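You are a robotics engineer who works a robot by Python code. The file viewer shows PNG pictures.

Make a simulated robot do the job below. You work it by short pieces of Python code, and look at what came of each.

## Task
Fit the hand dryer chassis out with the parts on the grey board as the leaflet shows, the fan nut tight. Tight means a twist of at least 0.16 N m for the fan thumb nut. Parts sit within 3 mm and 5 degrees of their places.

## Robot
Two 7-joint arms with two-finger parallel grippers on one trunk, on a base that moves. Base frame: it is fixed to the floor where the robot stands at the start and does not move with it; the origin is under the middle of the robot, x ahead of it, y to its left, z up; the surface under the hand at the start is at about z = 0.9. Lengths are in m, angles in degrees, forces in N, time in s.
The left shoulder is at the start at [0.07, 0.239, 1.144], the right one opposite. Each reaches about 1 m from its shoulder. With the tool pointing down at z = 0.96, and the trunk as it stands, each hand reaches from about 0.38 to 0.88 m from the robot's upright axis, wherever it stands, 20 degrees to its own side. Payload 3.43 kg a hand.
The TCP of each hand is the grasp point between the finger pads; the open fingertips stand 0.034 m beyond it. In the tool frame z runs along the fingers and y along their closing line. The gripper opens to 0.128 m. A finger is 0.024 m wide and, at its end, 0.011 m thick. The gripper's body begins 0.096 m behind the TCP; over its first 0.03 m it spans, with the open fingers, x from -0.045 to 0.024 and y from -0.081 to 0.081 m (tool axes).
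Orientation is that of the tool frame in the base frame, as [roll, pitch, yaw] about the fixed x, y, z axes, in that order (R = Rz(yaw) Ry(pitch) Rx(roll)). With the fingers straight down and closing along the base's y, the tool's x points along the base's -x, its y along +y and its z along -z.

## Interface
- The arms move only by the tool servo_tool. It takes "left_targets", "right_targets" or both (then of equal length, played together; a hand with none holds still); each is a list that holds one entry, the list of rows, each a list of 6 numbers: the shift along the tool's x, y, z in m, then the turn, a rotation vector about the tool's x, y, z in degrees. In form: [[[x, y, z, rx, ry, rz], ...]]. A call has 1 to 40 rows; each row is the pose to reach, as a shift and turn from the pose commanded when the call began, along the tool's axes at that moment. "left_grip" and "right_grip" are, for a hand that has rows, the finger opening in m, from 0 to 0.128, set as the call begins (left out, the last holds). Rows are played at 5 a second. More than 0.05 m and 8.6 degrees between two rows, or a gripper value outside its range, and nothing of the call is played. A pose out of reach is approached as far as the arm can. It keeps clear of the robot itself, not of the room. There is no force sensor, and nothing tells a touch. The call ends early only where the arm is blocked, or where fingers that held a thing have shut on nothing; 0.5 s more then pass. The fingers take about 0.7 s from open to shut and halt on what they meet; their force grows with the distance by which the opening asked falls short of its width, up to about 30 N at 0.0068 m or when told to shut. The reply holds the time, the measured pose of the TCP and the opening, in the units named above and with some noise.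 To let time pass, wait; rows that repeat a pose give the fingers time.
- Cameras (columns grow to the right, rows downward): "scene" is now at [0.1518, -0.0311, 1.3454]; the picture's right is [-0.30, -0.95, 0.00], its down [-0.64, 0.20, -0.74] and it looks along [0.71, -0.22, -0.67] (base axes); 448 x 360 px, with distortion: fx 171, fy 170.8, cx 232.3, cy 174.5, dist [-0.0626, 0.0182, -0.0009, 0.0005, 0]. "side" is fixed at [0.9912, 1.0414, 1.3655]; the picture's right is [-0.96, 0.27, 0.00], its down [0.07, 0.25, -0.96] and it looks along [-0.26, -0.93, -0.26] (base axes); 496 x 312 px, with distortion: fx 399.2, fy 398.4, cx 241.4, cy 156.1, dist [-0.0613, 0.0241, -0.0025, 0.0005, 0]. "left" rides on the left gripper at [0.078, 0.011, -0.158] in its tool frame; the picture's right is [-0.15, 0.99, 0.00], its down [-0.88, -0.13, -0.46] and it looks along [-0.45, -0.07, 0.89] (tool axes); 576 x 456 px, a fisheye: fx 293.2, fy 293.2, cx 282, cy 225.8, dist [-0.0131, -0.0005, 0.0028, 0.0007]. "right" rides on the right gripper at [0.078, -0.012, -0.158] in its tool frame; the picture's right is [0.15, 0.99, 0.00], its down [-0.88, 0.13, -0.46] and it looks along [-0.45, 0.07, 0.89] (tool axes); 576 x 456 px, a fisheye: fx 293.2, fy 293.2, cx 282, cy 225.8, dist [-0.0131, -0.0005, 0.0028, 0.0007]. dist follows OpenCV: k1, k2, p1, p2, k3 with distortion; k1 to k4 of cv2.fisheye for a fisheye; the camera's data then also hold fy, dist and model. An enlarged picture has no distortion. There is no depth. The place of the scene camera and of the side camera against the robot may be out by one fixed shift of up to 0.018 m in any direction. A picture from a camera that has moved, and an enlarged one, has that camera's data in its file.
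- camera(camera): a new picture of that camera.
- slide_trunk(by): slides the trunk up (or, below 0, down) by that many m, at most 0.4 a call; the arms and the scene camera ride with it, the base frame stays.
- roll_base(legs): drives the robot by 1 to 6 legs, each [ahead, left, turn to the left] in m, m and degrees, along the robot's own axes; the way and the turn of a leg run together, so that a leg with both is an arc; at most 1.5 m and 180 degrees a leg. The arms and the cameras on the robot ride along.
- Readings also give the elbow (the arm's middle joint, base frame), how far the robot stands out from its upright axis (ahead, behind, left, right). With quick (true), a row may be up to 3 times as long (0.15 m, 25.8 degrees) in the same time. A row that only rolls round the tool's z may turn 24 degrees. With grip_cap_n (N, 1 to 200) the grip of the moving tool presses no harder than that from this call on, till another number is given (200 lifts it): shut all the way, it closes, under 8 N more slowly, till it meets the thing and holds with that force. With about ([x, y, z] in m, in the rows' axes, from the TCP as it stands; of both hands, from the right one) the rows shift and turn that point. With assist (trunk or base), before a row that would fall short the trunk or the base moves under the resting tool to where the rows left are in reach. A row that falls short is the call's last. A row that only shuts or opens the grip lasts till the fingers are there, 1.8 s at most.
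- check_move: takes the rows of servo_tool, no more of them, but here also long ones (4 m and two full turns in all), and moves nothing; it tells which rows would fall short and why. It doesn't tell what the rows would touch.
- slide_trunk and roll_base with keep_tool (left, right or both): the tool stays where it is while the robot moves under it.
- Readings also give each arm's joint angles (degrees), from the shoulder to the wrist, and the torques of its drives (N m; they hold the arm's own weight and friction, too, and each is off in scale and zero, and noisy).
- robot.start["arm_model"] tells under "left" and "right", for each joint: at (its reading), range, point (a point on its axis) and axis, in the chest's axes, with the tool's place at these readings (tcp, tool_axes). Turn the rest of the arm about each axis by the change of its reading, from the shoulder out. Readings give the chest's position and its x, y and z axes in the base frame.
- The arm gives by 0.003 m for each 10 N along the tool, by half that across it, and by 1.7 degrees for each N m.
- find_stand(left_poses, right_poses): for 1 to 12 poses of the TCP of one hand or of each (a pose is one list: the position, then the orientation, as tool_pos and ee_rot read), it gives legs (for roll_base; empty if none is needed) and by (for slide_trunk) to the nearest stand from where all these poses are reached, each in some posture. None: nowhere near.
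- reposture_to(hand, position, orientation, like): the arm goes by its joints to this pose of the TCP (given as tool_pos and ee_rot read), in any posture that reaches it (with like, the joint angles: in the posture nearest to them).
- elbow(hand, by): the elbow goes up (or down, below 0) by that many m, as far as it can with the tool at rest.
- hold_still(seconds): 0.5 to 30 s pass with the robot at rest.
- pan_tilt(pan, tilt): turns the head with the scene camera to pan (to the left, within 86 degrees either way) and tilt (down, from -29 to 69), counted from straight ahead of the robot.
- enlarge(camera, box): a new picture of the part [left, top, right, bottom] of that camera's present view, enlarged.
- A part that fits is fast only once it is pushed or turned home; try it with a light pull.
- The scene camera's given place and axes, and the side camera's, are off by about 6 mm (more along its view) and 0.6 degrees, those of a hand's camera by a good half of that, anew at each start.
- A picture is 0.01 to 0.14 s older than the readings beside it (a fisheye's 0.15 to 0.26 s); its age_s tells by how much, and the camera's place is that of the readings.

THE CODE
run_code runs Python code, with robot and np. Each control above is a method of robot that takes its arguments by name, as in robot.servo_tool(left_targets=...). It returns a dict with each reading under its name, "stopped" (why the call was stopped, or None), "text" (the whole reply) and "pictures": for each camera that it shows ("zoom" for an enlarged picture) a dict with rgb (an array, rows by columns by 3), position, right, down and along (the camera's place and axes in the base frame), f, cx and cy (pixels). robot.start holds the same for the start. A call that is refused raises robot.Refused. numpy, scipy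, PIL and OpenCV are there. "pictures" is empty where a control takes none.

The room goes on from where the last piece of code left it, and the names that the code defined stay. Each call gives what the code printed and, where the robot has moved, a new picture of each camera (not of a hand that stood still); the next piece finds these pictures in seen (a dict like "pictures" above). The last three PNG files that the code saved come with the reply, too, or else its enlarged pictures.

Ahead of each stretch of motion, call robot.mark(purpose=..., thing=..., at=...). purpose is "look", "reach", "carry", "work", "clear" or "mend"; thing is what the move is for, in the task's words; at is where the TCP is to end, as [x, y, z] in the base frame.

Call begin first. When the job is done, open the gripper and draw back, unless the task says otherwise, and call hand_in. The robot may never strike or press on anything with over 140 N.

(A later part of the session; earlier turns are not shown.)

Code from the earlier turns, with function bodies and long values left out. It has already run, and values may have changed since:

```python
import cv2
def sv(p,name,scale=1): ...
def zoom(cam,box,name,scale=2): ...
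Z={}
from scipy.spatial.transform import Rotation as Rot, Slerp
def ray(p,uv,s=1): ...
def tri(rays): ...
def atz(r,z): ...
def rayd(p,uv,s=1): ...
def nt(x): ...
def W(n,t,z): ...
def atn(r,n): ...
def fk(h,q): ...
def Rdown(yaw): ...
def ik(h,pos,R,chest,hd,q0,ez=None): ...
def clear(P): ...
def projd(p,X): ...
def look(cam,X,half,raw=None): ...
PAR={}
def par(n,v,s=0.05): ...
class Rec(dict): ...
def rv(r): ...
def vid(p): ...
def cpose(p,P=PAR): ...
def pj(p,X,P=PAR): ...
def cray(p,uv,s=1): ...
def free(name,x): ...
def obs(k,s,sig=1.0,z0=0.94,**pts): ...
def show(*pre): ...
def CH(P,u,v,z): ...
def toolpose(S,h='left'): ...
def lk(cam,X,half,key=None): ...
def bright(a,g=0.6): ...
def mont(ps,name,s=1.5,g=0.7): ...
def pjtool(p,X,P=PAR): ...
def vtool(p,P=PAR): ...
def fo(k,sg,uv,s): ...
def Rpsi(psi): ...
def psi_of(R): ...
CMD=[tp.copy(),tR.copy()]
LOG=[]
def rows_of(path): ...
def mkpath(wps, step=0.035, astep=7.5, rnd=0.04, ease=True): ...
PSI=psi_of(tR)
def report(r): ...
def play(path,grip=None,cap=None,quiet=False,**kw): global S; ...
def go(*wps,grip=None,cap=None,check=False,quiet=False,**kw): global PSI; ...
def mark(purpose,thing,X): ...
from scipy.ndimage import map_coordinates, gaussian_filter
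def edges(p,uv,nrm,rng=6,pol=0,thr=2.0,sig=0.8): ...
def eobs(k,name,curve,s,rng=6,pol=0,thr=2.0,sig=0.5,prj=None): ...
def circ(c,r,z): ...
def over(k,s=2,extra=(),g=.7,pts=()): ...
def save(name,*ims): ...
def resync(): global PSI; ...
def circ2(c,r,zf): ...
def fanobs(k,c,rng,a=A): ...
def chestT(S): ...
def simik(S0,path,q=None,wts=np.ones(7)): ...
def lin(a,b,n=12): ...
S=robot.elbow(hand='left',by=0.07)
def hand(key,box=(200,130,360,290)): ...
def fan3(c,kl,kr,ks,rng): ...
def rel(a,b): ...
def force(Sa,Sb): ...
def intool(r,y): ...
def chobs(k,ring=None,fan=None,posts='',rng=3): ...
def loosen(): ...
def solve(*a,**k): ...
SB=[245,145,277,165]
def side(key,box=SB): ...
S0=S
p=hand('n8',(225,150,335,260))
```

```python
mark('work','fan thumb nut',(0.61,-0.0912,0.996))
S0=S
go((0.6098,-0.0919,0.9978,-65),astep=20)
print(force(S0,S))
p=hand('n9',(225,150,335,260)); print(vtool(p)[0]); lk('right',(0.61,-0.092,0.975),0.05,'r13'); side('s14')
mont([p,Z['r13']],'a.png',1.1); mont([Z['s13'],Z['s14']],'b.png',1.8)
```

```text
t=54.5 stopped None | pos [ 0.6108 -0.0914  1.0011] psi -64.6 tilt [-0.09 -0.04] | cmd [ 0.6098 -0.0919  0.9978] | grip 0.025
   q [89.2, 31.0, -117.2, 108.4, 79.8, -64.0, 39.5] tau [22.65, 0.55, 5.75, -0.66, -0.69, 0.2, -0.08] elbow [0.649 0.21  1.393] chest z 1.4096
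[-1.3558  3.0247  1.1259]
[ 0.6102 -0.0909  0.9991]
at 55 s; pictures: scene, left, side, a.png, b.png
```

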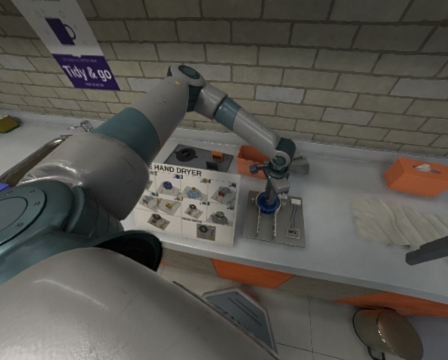

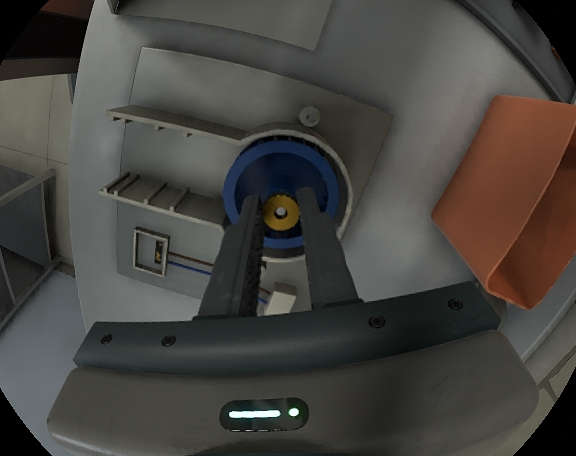

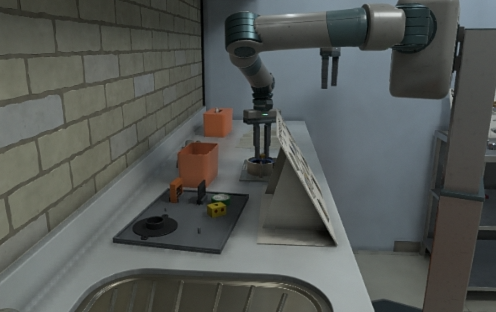

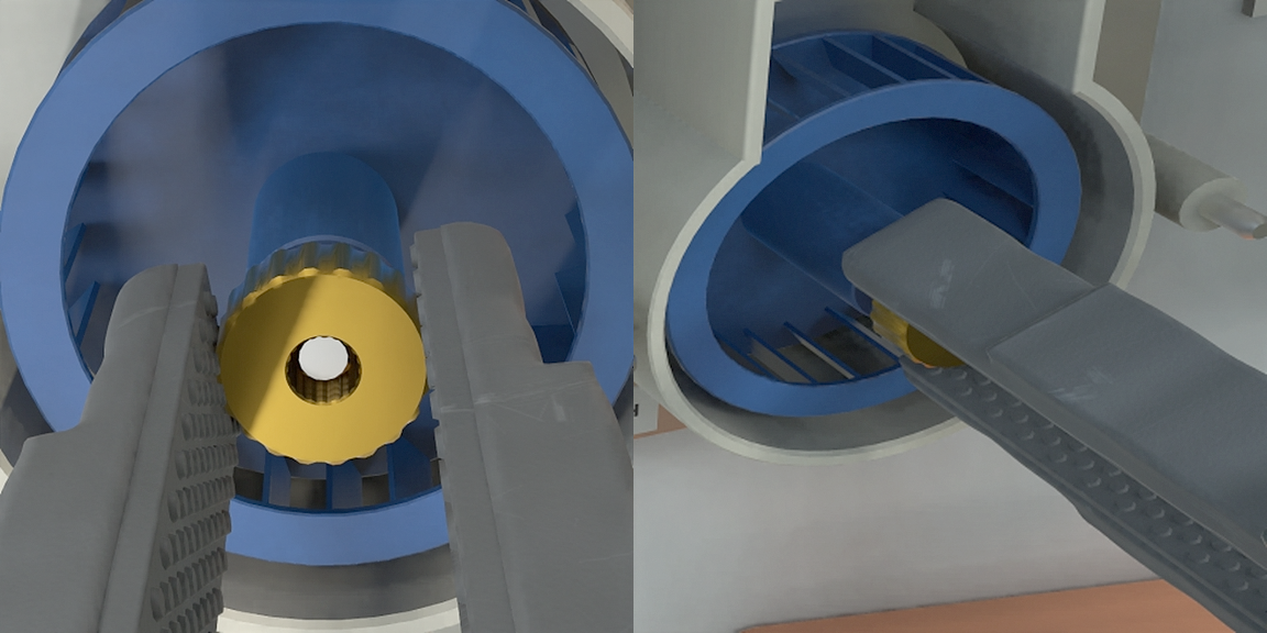

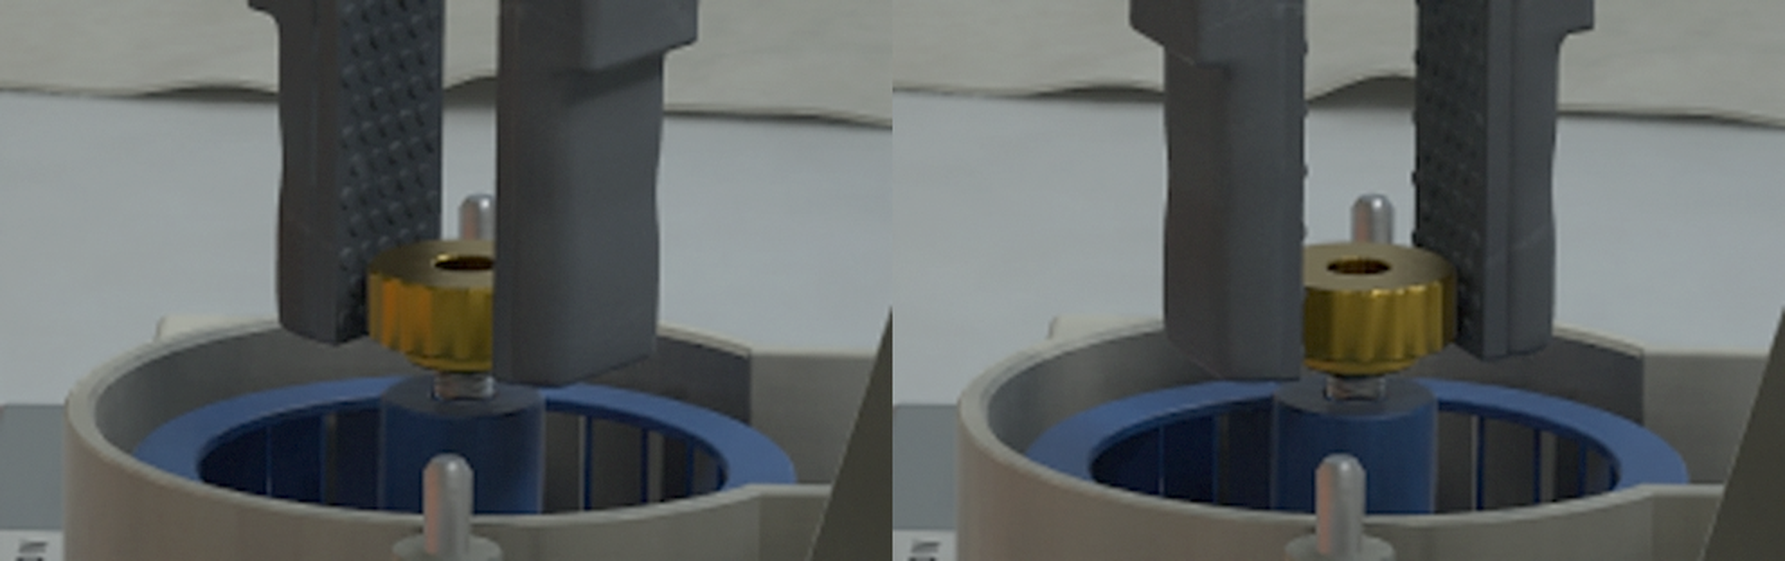

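```python
go((0.6098,-0.0917,0.9972,-255),astep=22,check=True)
go((0.6098,-0.0917,0.9972,-255),astep=22)
print(force(S0,S), S.get('left joints allow a turn about the tool\'s z of'))
p=hand('n10',(225,150,335,260)); print(vtool(p)[0]); lk('right',(0.61,-0.092,0.975),0.05,'r14'); side('s15')
mont([p,Z['r14']],'a.png',1.1); mont([Z['s14'],Z['s15']],'b.png',1.8)
```

```text
10 left hand would fall short: row 9, 10 (row 9: joint 6, 7 at its end (1 is at the shoulder); short by 0.002 m and 18.0 degrees; another posture of the arm reaches the last pose; with assist the robot looks for a place from which the rows are in reach)
t=57.2 stopped None | pos [ 0.6099 -0.0911  1.0006] psi 105.1 tilt [-0.03  0.1 ] | cmd [ 0.6098 -0.0917  0.9972] | grip 0.025
   q [94.3, 28.2, -124.8, 108.4, 82.5, -57.8, -149.5] tau [23.57, 0.24, 5.9, -1.39, -0.53, -0.06, -0.04] elbow [0.65  0.191 1.421] chest z 1.4097
[-1.2499  1.8977 -1.0126] [20.0, -330.0]
[ 0.6091 -0.0908  1.0005]
at 57 s; pictures: scene, left, side, a.png, b.png
```

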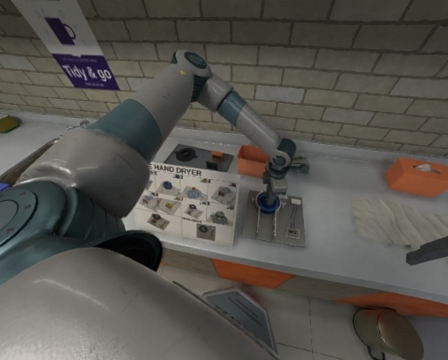

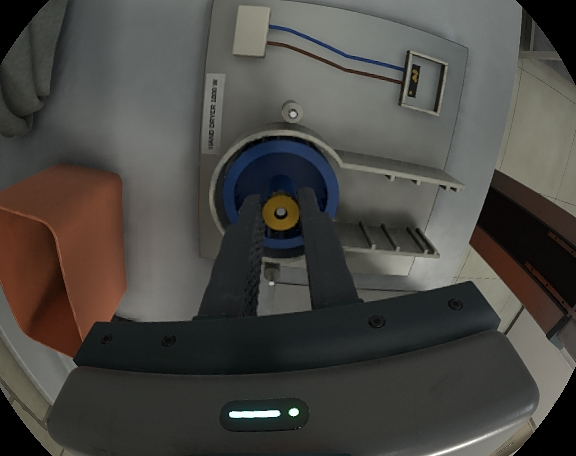

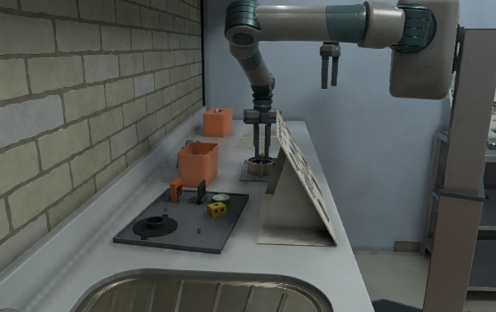

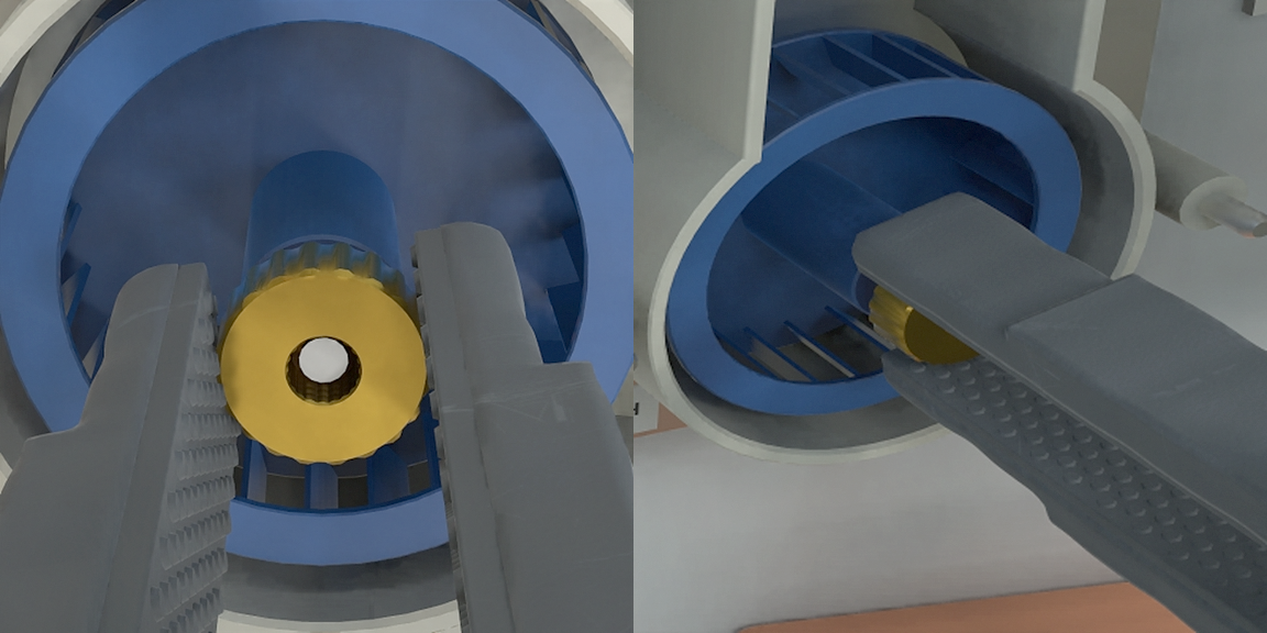

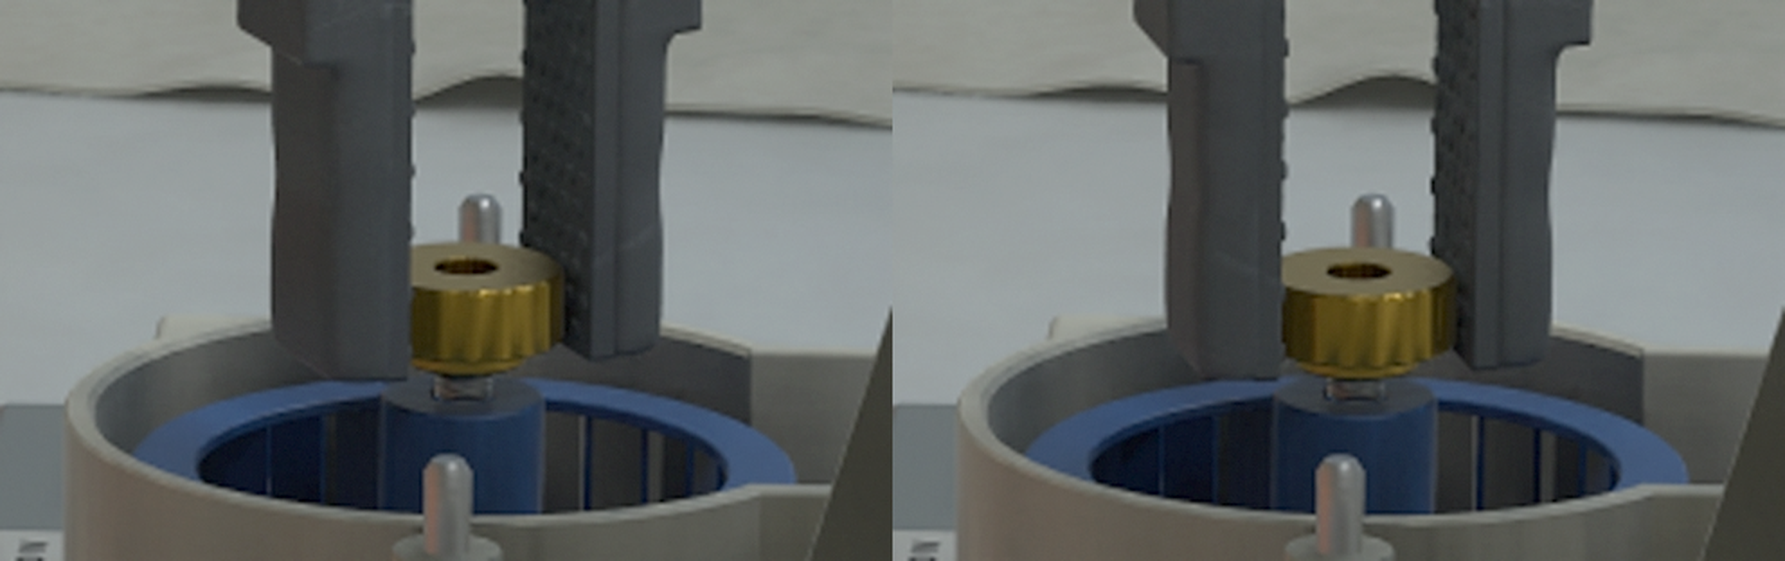

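```python
def rows_of(path):
    p0,R0=CMD; out=[]; prev=np.zeros(3)
    for p,R in path:
        r=np.degrees(Rot.from_matrix(R0.T@R).as_rotvec()); a=np.linalg.norm(r)
        if a>1e-6:
            r2=r*(a-360)/a
            if np.linalg.norm(r2-prev)<np.linalg.norm(r-prev): r=r2
        prev=r; out.append([float(round(v,6)) for v in np.r_[R0.T@(p-p0),r]])
    return out
def go(*wps,grip=None,cap=None,check=False,quiet=False,first=0,**kw):
    global PSI
    path,ps=mkpath(wps,**kw); path=[(CMD[0].copy(),CMD[1].copy())]*first+path
    if check: print(len(path),robot.check_move(left_targets=[rows_of(path)])['text']); return
    PSI=ps; return play(path,grip,cap,quiet)
def nutz(k):
    p=Z[k]; u0=int(round(pj(p,[0.610,-0.0912,0.976])[0,0])); col=p['rgb'][:,u0-4:u0+5].astype(float).mean(1)[:,1]
    v0=int(pj(p,[0.610,-0.0912,0.981])[0,1]); v1=int(pj(p,[0.610,-0.0912,0.969])[0,1])
    sc=[min(col[v-8:v-6].mean(),col[v+7:v+9].mean())-col[v-3:v+4].mean() for v in range(v0,v1)]; v=v0+int(np.argmax(sc))
    w=np.clip(min(col[v-8],col[v+8])-col[v-8:v+9],0,None); w=np.clip(w,0,w.max()*.6); vc=(w*np.arange(v-8,v+9)).sum()/w.sum()
    o,d=cray(p,(u0,vc)); return (o+d*(PAR['ch.t']-o[1])/d[1])[2]
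print([round(nutz(k),5) for k in ('s11','s13','s14','s15')])
NX,NT=0.6100,-0.0918
go((NX,NT,0.998,57),grip=0.036,astep=23,first=1)
p=hand('n11',(225,150,335,260)); print(vtool(p)[0]); side('s16'); print(nutz('s16'))
save('a.png',over('n11',1.2),over('s16',1.8))
```

```text
[np.float64(0.981), np.float64(0.97805), np.float64(0.97762), np.float64(0.97698)]
t=61.3 stopped None | pos [ 0.6102 -0.0909  0.9969] psi 57.1 tilt [-0.08  0.05] | cmd [ 0.61   -0.0918  0.998 ] | grip 0.0359
   q [77.7, 34.2, -101.6, 108.2, 74.2, -75.9, 158.2] tau [22.7, 2.28, 7.64, 1.72, -0.15, 0.17, 0.02] elbow [0.64  0.236 1.323] chest z 1.4101
[ 0.6105 -0.0896  0.9971]
0.9769640136364878
at 61 s; pictures: scene, left, side, a.png
```

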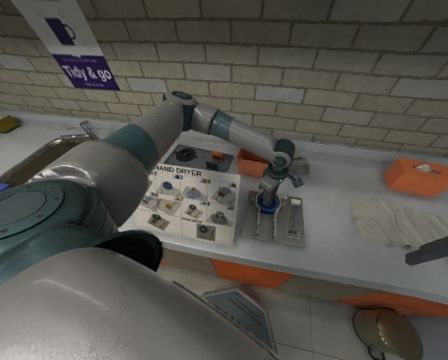

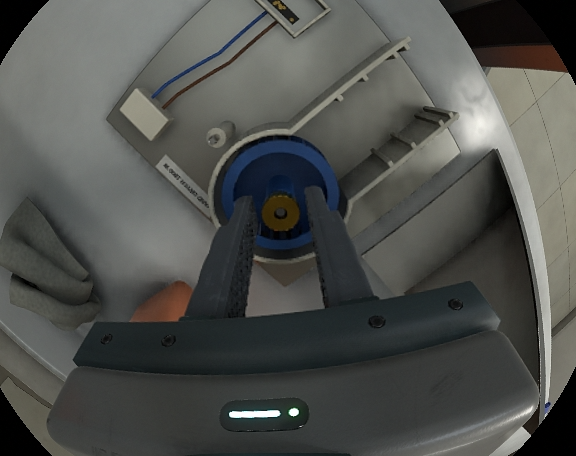

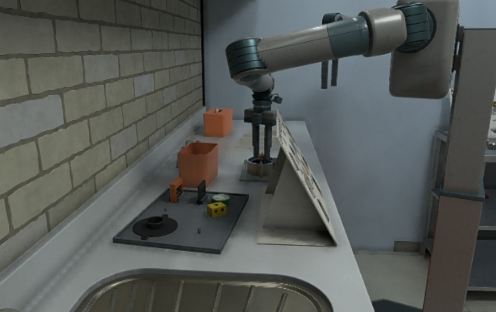

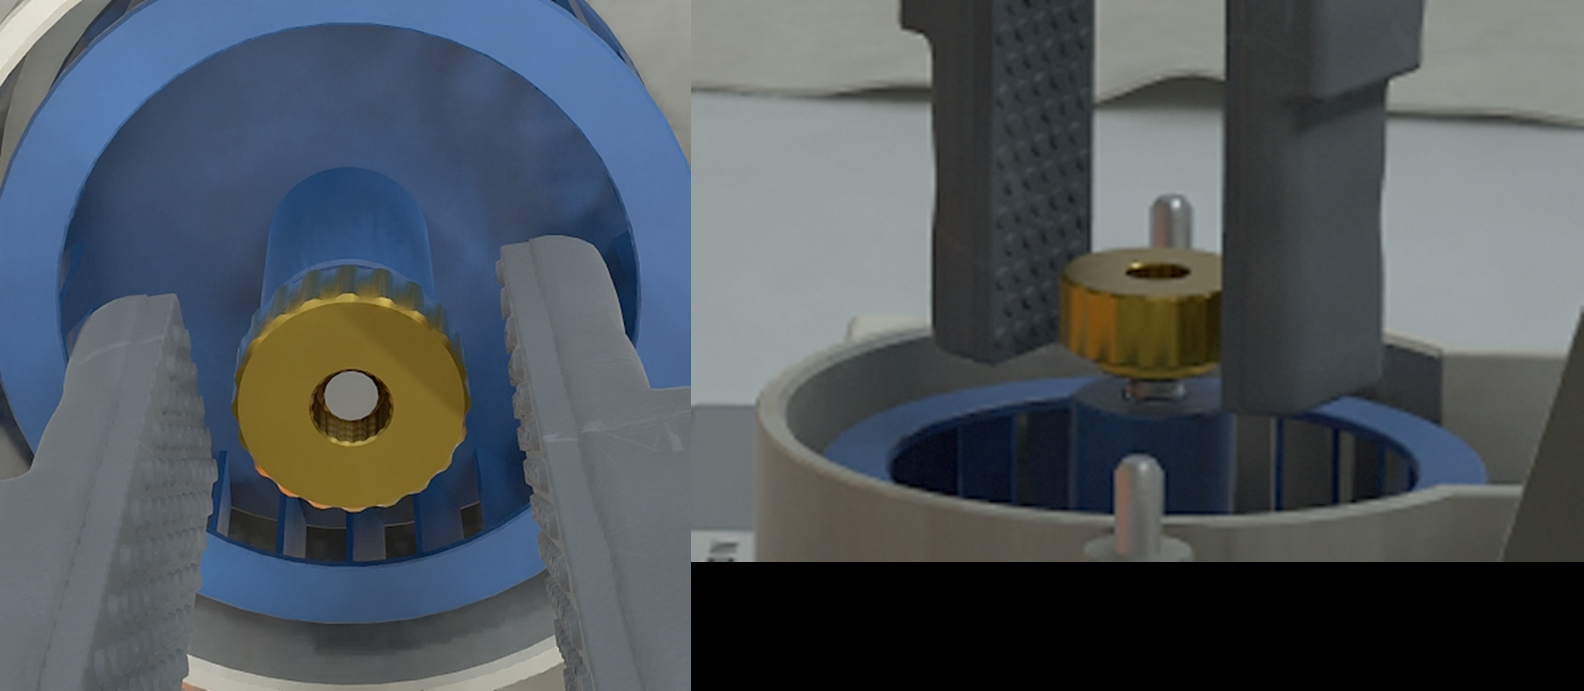

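```python
def state(tag):
    side(tag); z=nutz(tag); p,R=toolpose(S); lag=(psi_of(R)-PSI+180)%360-180
    print(tag,'nut z %.5f'%z,'tau7',S['left_joint torques'][6],'lag %.1f'%lag,'q',S['left_joint angles'],'elbow z %.3f'%S['left_elbow'][2],'pos',p,'grip',S['left_grip_width'],S['stopped']); return z
zprev=0.97697; zc=0.998; ang=57
for i in range(2):
    go((NX,NT,zc,PSI),grip=0.0,cap=12,quiet=True)
    go((NX,NT,zc-0.0011,-260),astep=23,quiet=True); z=state('t%d'%i); zc-=0.0011
    if S['stopped'] or zprev-z<0.00085 or S['left_joint torques'][6]<-0.2: break
    zprev=z
    go((NX,NT,zc,42),grip=0.036,astep=23,first=1,quiet=True); state('u%d'%i)
    if S['stopped'] or S['left_elbow'][2]<1.30: break
p=hand('n12',(225,150,335,260)); side('s17'); save('a.png',over('n12',1.2),over('s17',1.8))
```

```text
t0 nut z 0.97592 tau7 -0.04 lag -0.2 q [93.8, 28.3, -124.9, 108.3, 81.9, -57.3, -154.6] elbow z 1.417 pos [ 0.6099 -0.0914  0.9973] grip 0.0241 None
u0 nut z 0.97587 tau7 0.07 lag -0.1 q [79.0, 34.0, -103.5, 108.3, 74.4, -74.6, 143.5] elbow z 1.333 pos [ 0.612  -0.0909  0.9968] grip 0.0365 None
t1 nut z 0.97536 tau7 -0.1 lag -0.4 q [94.0, 28.1, -125.1, 108.2, 82.3, -57.3, -155.0] elbow z 1.420 pos [ 0.6118 -0.0937  0.9957] grip 0.0241 None
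at 75 s; pictures: scene, left, side, a.png
```

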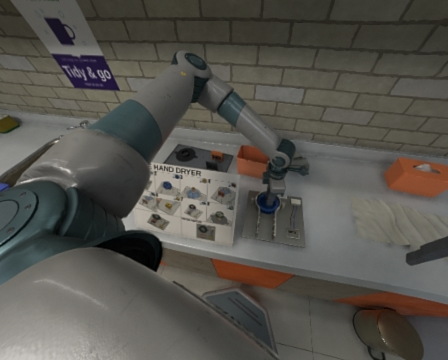

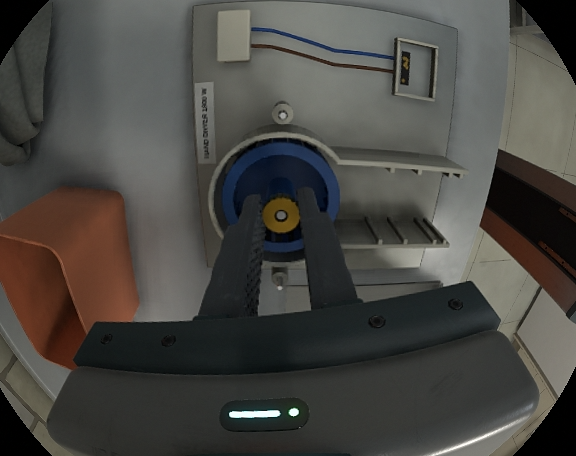

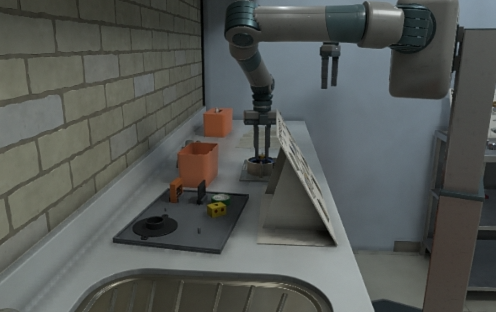

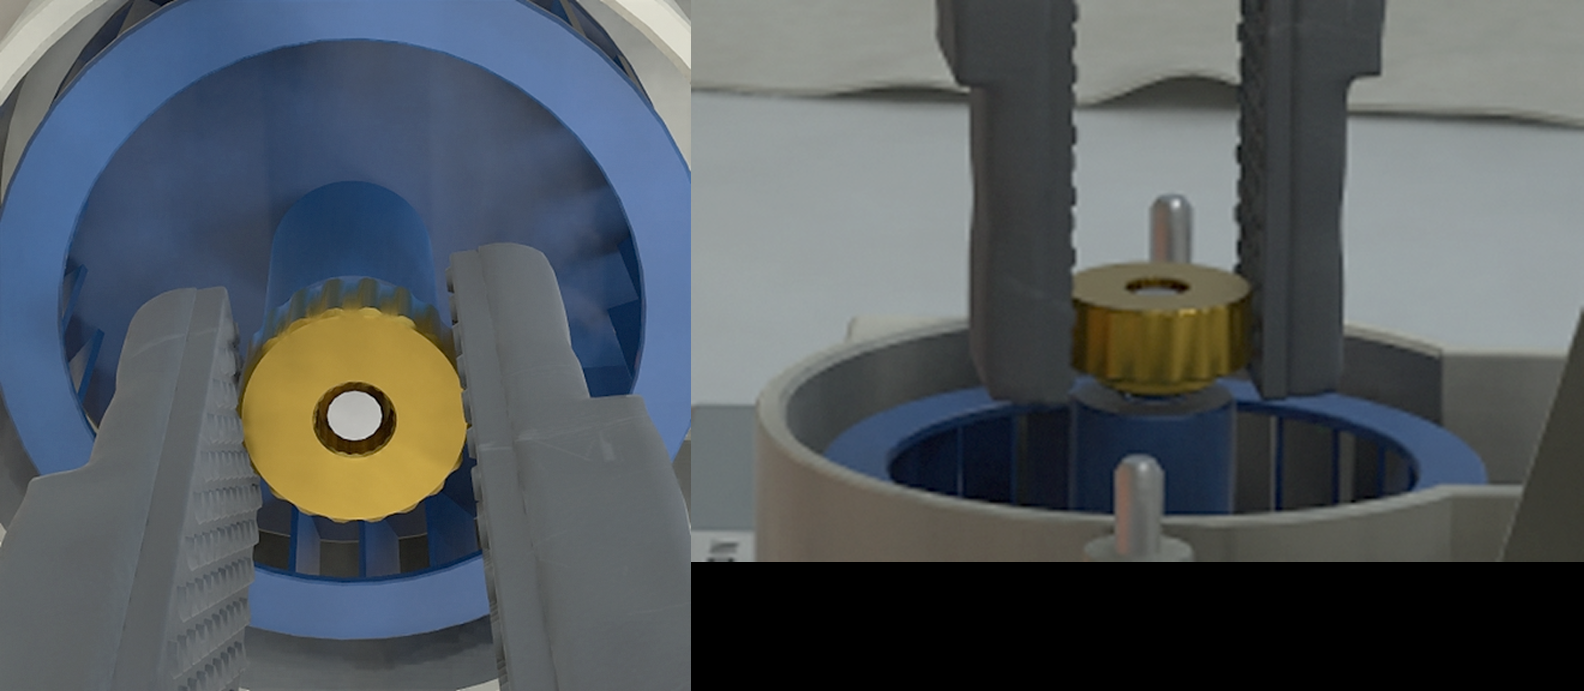

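```python
def nutedge(k):
    p=Z[k]; u0=int(round(pj(p,[0.610,-0.0912,0.976])[0,0])); col=p['rgb'][:,u0-18:u0-8,2].astype(float).mean(1)
    g=-np.gradient(gaussian_filter(col,1.0)); v=120+int(g[120:166].argmax()); return v+0.5*(g[v-1]-g[v+1])/(g[v-1]-2*g[v]+g[v+1])
ref=nutedge('s15'); sc=0.001/(pj(Z['s15'],[0.610,-0.0912,0.975])[0,1]-pj(Z['s15'],[0.610,-0.0912,0.976])[0,1])
def nutz(k): return 0.97698-(nutedge(k)-ref)*sc
print([round(float(nutz(k)),5) for k in ('s13','s14','s15','s16','t0','u0','t1')])
go((NX,NT,zc,42),grip=0.036,astep=23,first=1,quiet=True); state('u1')
go((NX,NT,zc,PSI),grip=0.0,cap=14,quiet=True)
go((NX,NT,zc-0.001,-260),astep=23,quiet=True); z=state('t2'); zc-=0.001
p=hand('n12',(225,150,335,260)); save('a.png',over('n12',1.2),over('t2',1.8))
```

```text
[0.97522, 0.97764, 0.97698, 0.97696, 0.97591, 0.9759, 0.97492]
u1 nut z 0.97490 tau7 0.03 lag -0.3 q [78.5, 34.0, -102.9, 107.9, 74.5, -74.9, 143.0] elbow z 1.330 pos [ 0.6103 -0.091   0.9951] grip 0.0363 None
t2 nut z 0.97391 tau7 -0.03 lag 0.1 q [94.1, 27.9, -125.5, 108.1, 82.4, -57.0, -154.5] elbow z 1.421 pos [ 0.6102 -0.0906  0.9946] grip 0.0252 None
at 84 s; pictures: scene, side, a.png
```

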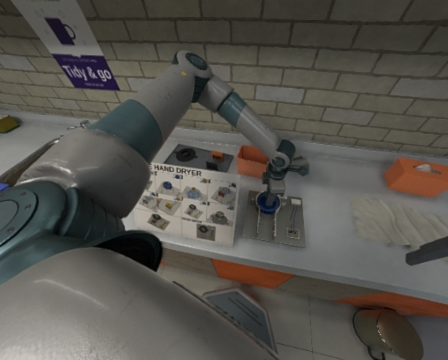

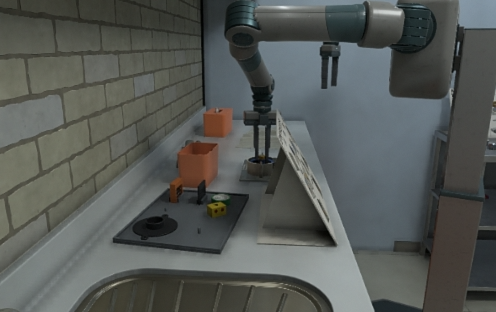

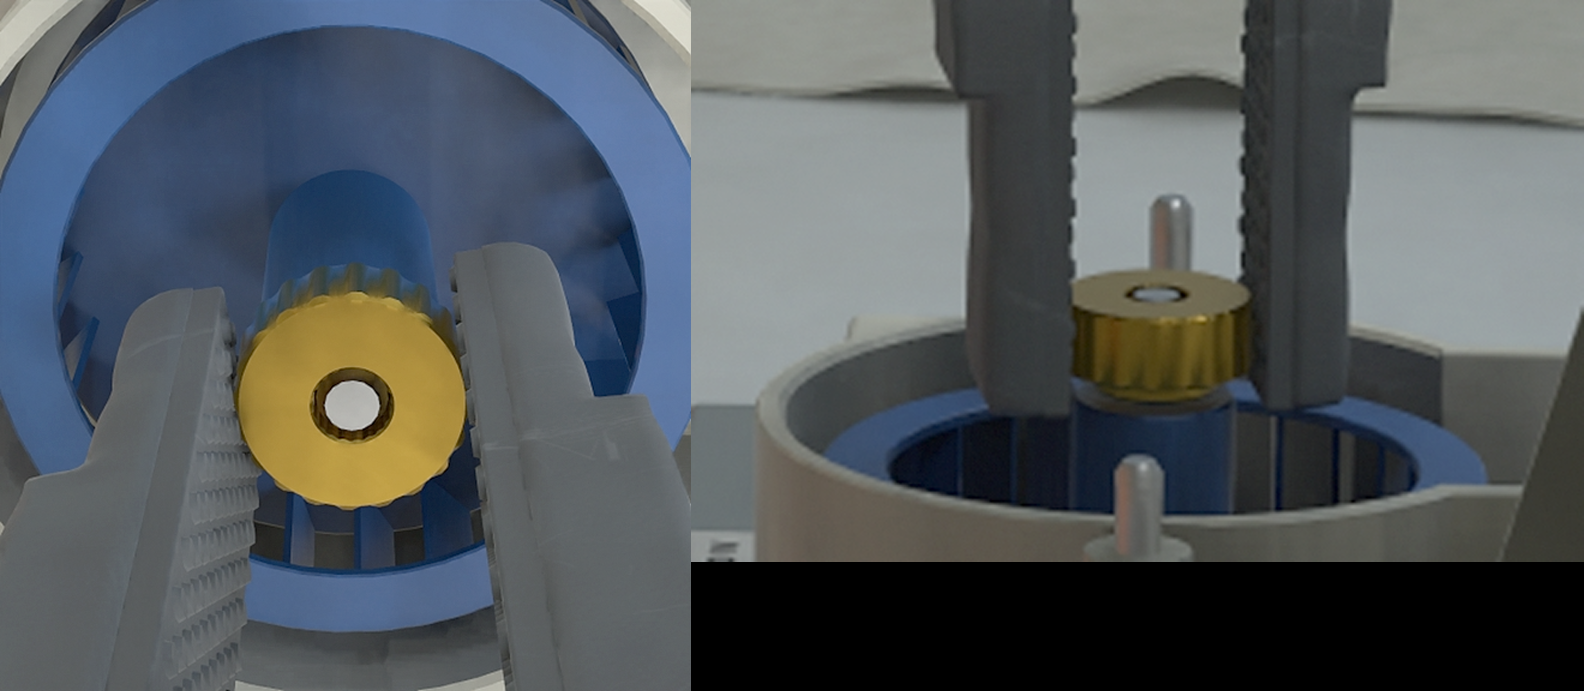

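```python
zc+=0.001
go((NX,NT,zc,42),grip=0.036,astep=23,first=1,quiet=True); state('u2')
go((NX,NT,zc,PSI),grip=0.0,cap=16,quiet=True)
zprev=nutz('u2')
for i,a in enumerate([-110,-170,-220,-260]):
    da=PSI-a; zc-=da/360*0.00125
    go((NX,NT,zc,a),astep=20,quiet=True); z=state('w%d'%i); hand('w%dh'%i,(225,150,335,260))
    if S['stopped'] or S['left_joint torques'][6]<-0.17: break
save('a.png',over('w%dh'%i,1.2),over('w%d'%i,1.8))
```

```text
u2 nut z 0.97391 tau7 -0.03 lag 0.0 q [78.6, 33.9, -103.1, 108.0, 74.3, -74.7, 143.4] elbow z 1.329 pos [ 0.6116 -0.0918  0.9953] grip 0.036 None
w0 nut z 0.97344 tau7 -0.11 lag -0.3 q [87.8, 31.4, -116.1, 108.3, 78.7, -64.5, -6.2] elbow z 1.380 pos [ 0.6104 -0.0901  0.9952] grip 0.0247 None
w1 nut z 0.98000 tau7 -0.15 lag 0.2 q [90.7, 29.7, -120.7, 108.1, 80.2, -60.9, -65.0] elbow z 1.399 pos [ 0.6101 -0.0899  0.995 ] grip 0.0247 None
w2 nut z 0.97032 tau7 -0.25 lag 0.3 q [92.8, 28.9, -123.2, 108.5, 81.2, -59.0, -114.2] elbow z 1.407 pos [ 0.6104 -0.0897  0.995 ] grip 0.0251 None
at 95 s; pictures: scene, left, side, a.png
```

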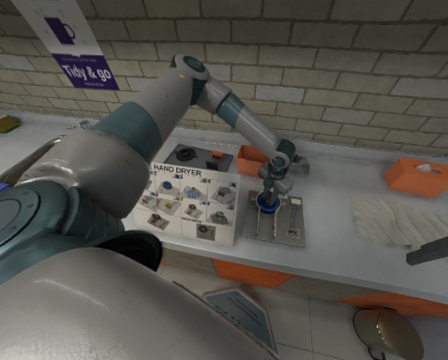

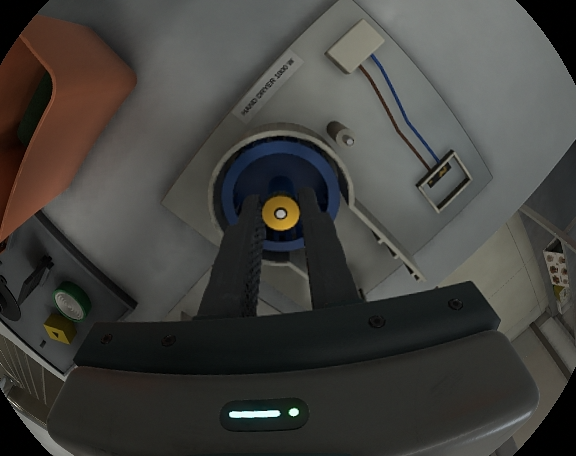

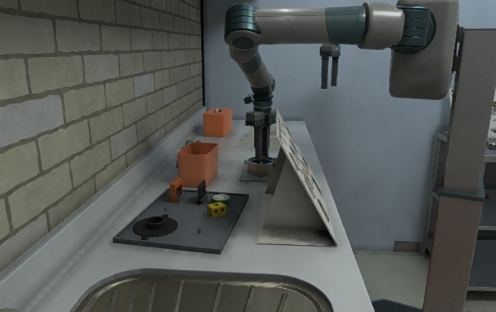

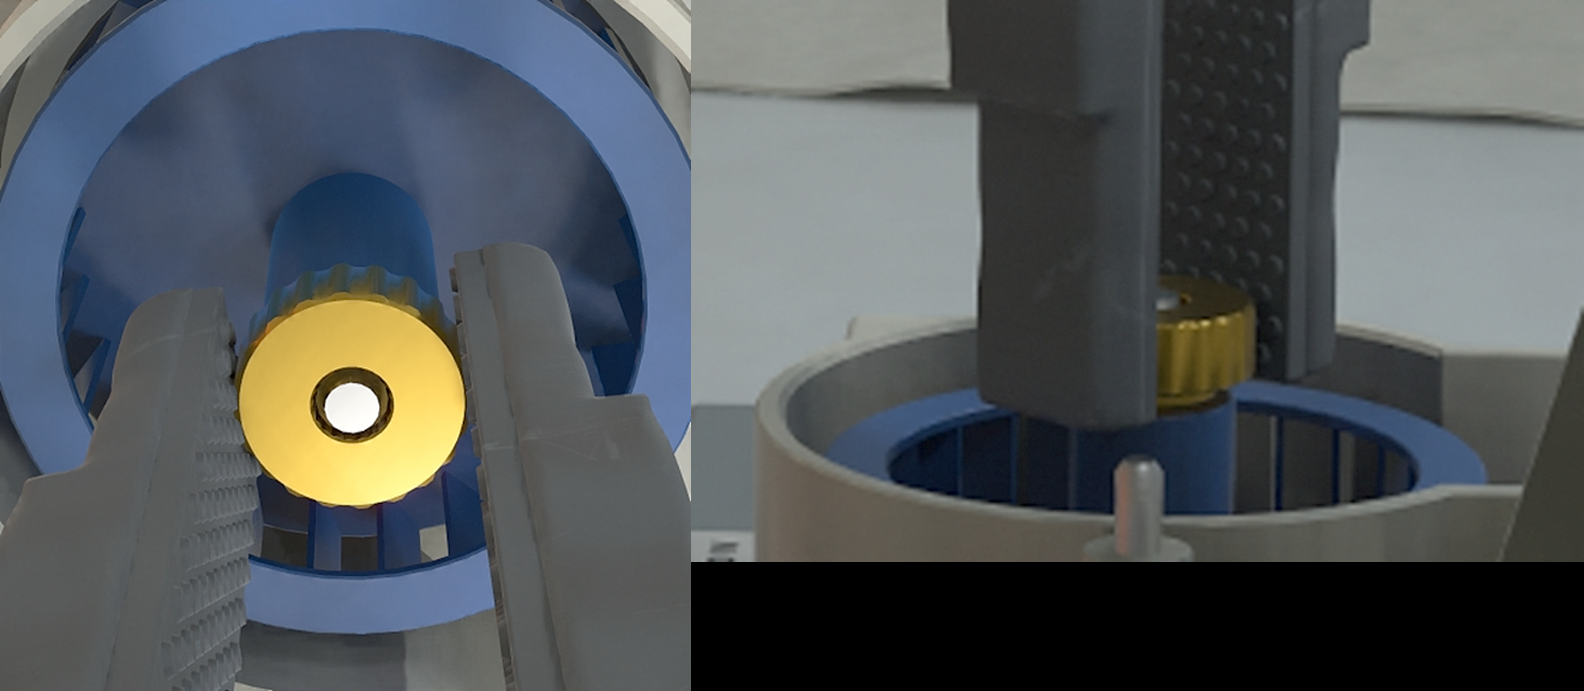

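```python
def crop(k,s=2.5): 
    a=Z[k]['rgb'][205:440,175:410]; return cv2.resize(bright(a,.7),None,fx=s,fy=s,interpolation=cv2.INTER_CUBIC)
go((NX,NT,zc,-228),grip=0.0,cap=26,astep=3,first=1,quiet=True); state('w3'); hand('w3h',(225,150,335,260)); print(S['left_joint torques'])
save('a.png',*[crop(k,1.9) for k in ('w0h','w1h','w2h','w3h')]); mont([Z['w2'],Z['w3']],'b.png',1.6)
```

```text
w3 nut z 0.97328 tau7 -0.18 lag 0.3 q [93.3, 28.5, -124.2, 108.1, 81.9, -57.9, -122.4] elbow z 1.412 pos [ 0.611  -0.0916  0.9947] grip 0.0251 None
[25.59, 1.33, 6.48, -0.13, -0.39, -0.27, -0.18]
at 96 s; pictures: scene, left, side, a.png, b.png
```

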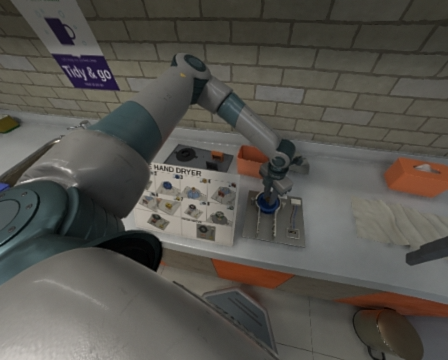

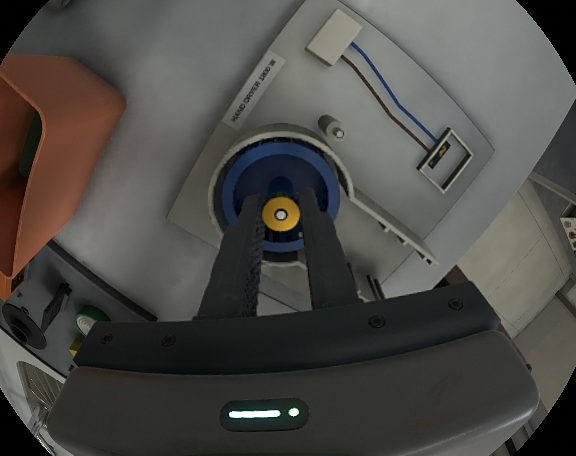

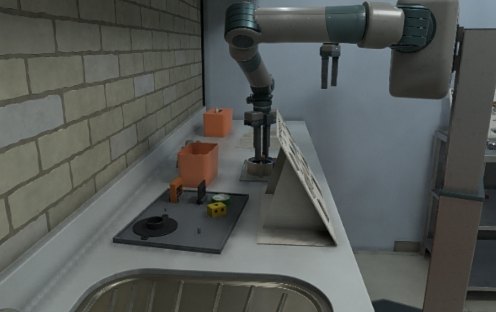

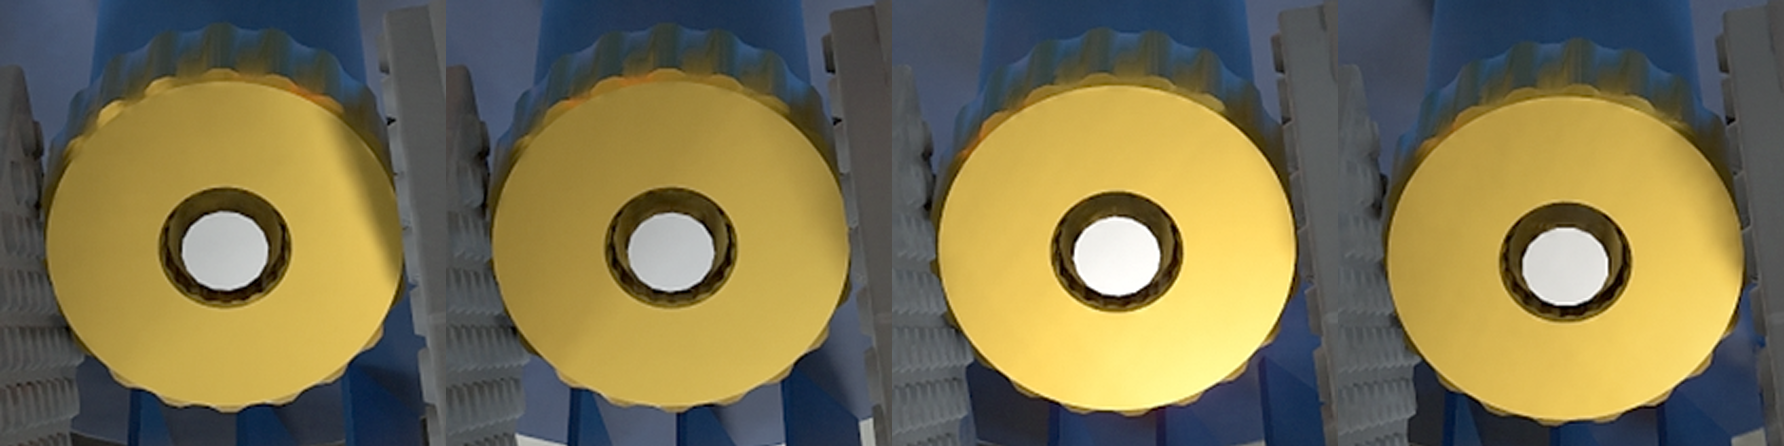

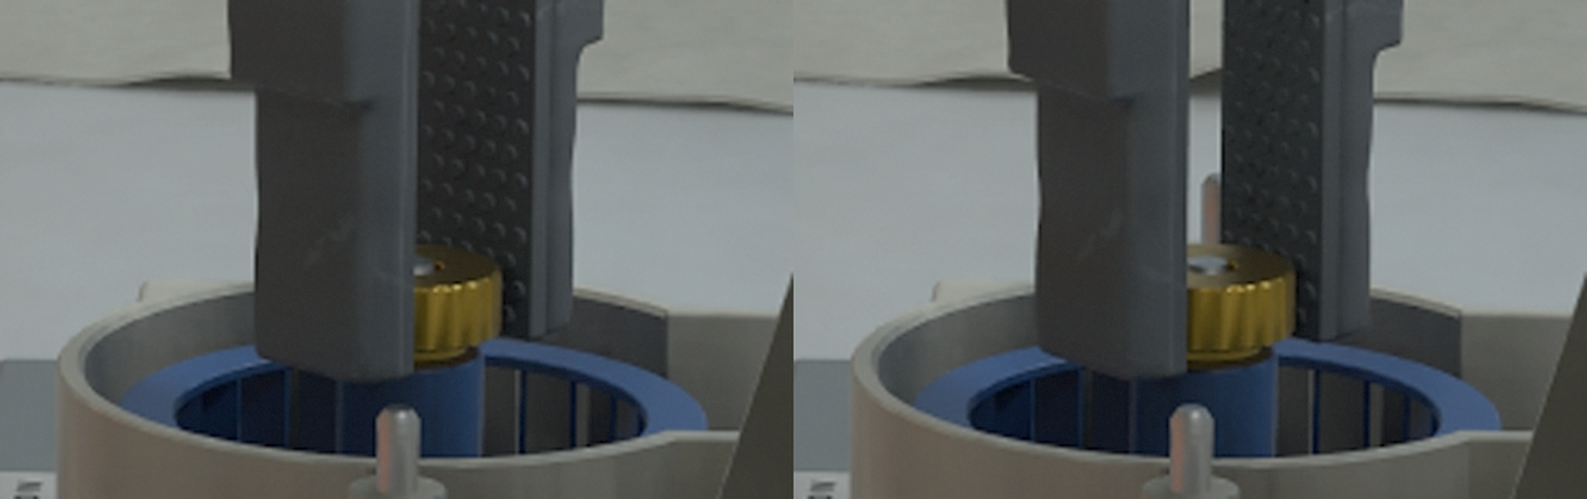

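```python
go((NX,NT,zc,-242),grip=0.0,cap=200,astep=5,first=1,quiet=True,ease=False); state('w4'); hand('w4h',(225,150,335,260)); print(S['left_joint torques'])
save('a.png',*[crop(k,2.4) for k in ('w2h','w3h','w4h')]); 
def crops(k,s=4): return cv2.resize(bright(Z[k]['rgb'][130:250,180:340],.7),None,fx=s,fy=s,interpolation=cv2.INTER_CUBIC)
save('b.png',*[crops(k,3.6) for k in ('w2','w3','w4')])
print([ (round(psi_of(R)),s['left_joint torques'][6]) for p,R,s in LOG])
```

```text
w4 nut z 0.97324 tau7 -0.21 lag 0.5 q [93.6, 28.4, -124.7, 108.3, 81.9, -57.6, -136.1] elbow z 1.414 pos [ 0.6101 -0.0907  0.9955] grip 0.0241 None
[24.39, 1.34, 5.48, -0.83, -0.36, -0.33, -0.21]
[(0, 0.03), (0, 0.04), (0, 0.03), (0, 0.04), (0, -0.08), (0, -0.03), (0, 0.02), (0, -0.05), (0, -0.01), (0, -0.06), (0, -0.06), (0, -0.01), (0, -0.03), (-7, -0.04), (-7, -0.06), (-7, -0.08), (-7, -0.07), (55, -0.11), (55, 0.0), (55, -0.12), (55, -0.1), (-65, -0.08), (105, -0.04), (57, 0.02), (57, 0.02), (100, -0.04), (42, 0.07), (42, 0.0), (100, -0.1), (42, 0.03), (42, -0.14), (100, -0.03), (42, -0.03), (42, -0.03), (-110, -0.11), (-170, -0.15), (140, -0.25), (132, -0.18), (118, -0.21)]
at 97 s; pictures: scene, left, side, a.png, b.png
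```

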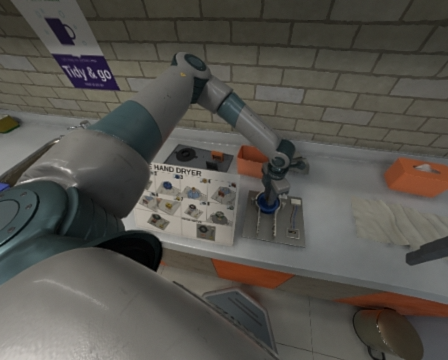

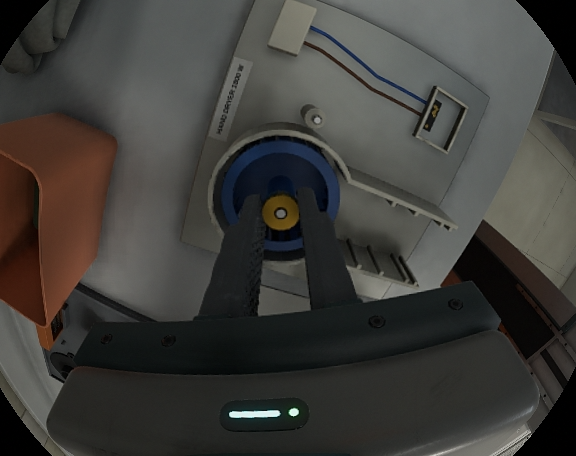

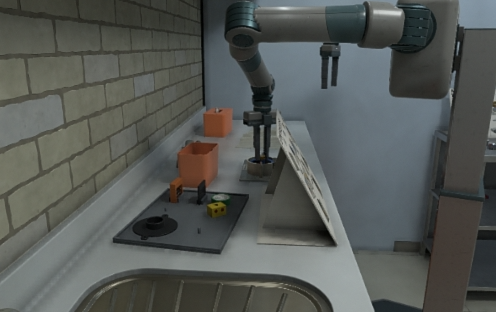

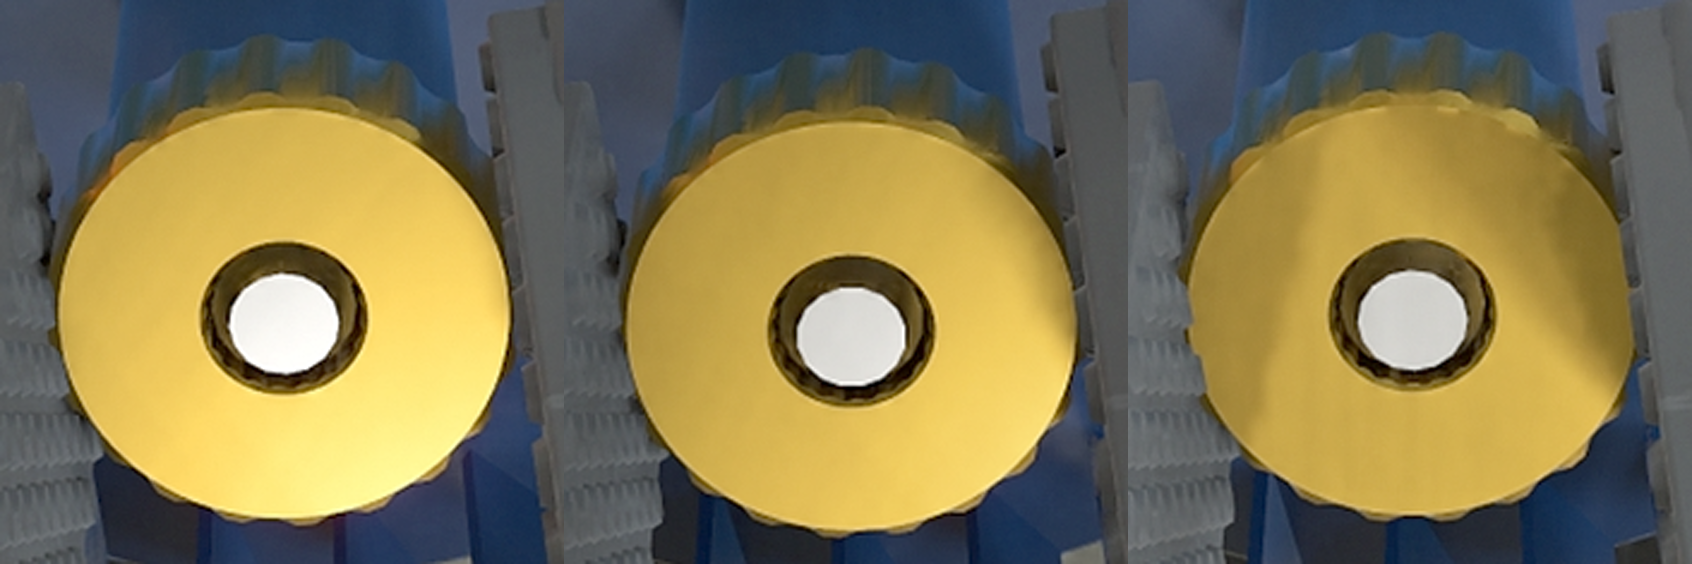

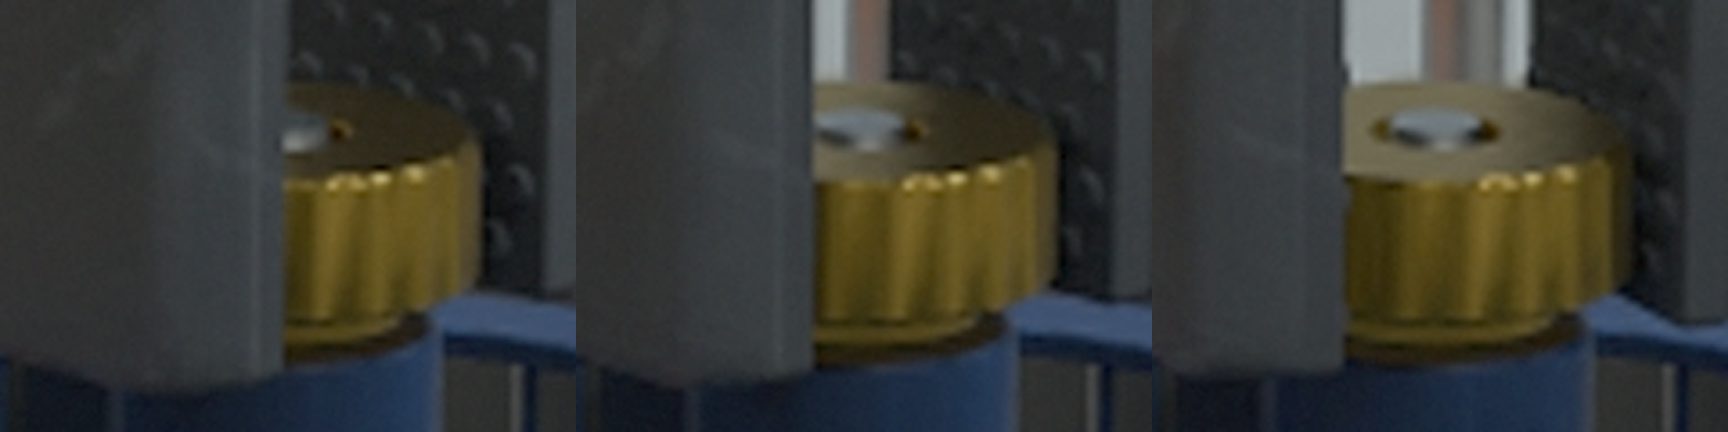

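```python
go((NX,NT,zc,-246),astep=2,quiet=True,ease=False); state('w5'); hand('w5h',(225,150,335,260)); print(S['left_joint torques'])
save('a.png',*[crop(k,2.4) for k in ('w4h','w5h')]); save('b.png',*[crops(k,3.6) for k in ('w4','w5')])
```

```text
w5 nut z 0.97324 tau7 -0.27 lag 0.5 q [93.6, 28.3, -124.8, 108.1, 82.1, -57.5, -140.2] elbow z 1.416 pos [ 0.6103 -0.0908  0.9955] grip 0.0241 None
[24.2, 1.53, 5.46, -0.15, -0.52, -0.29, -0.27]
at 98 s; pictures: scene, left, side, a.png, b.png
```

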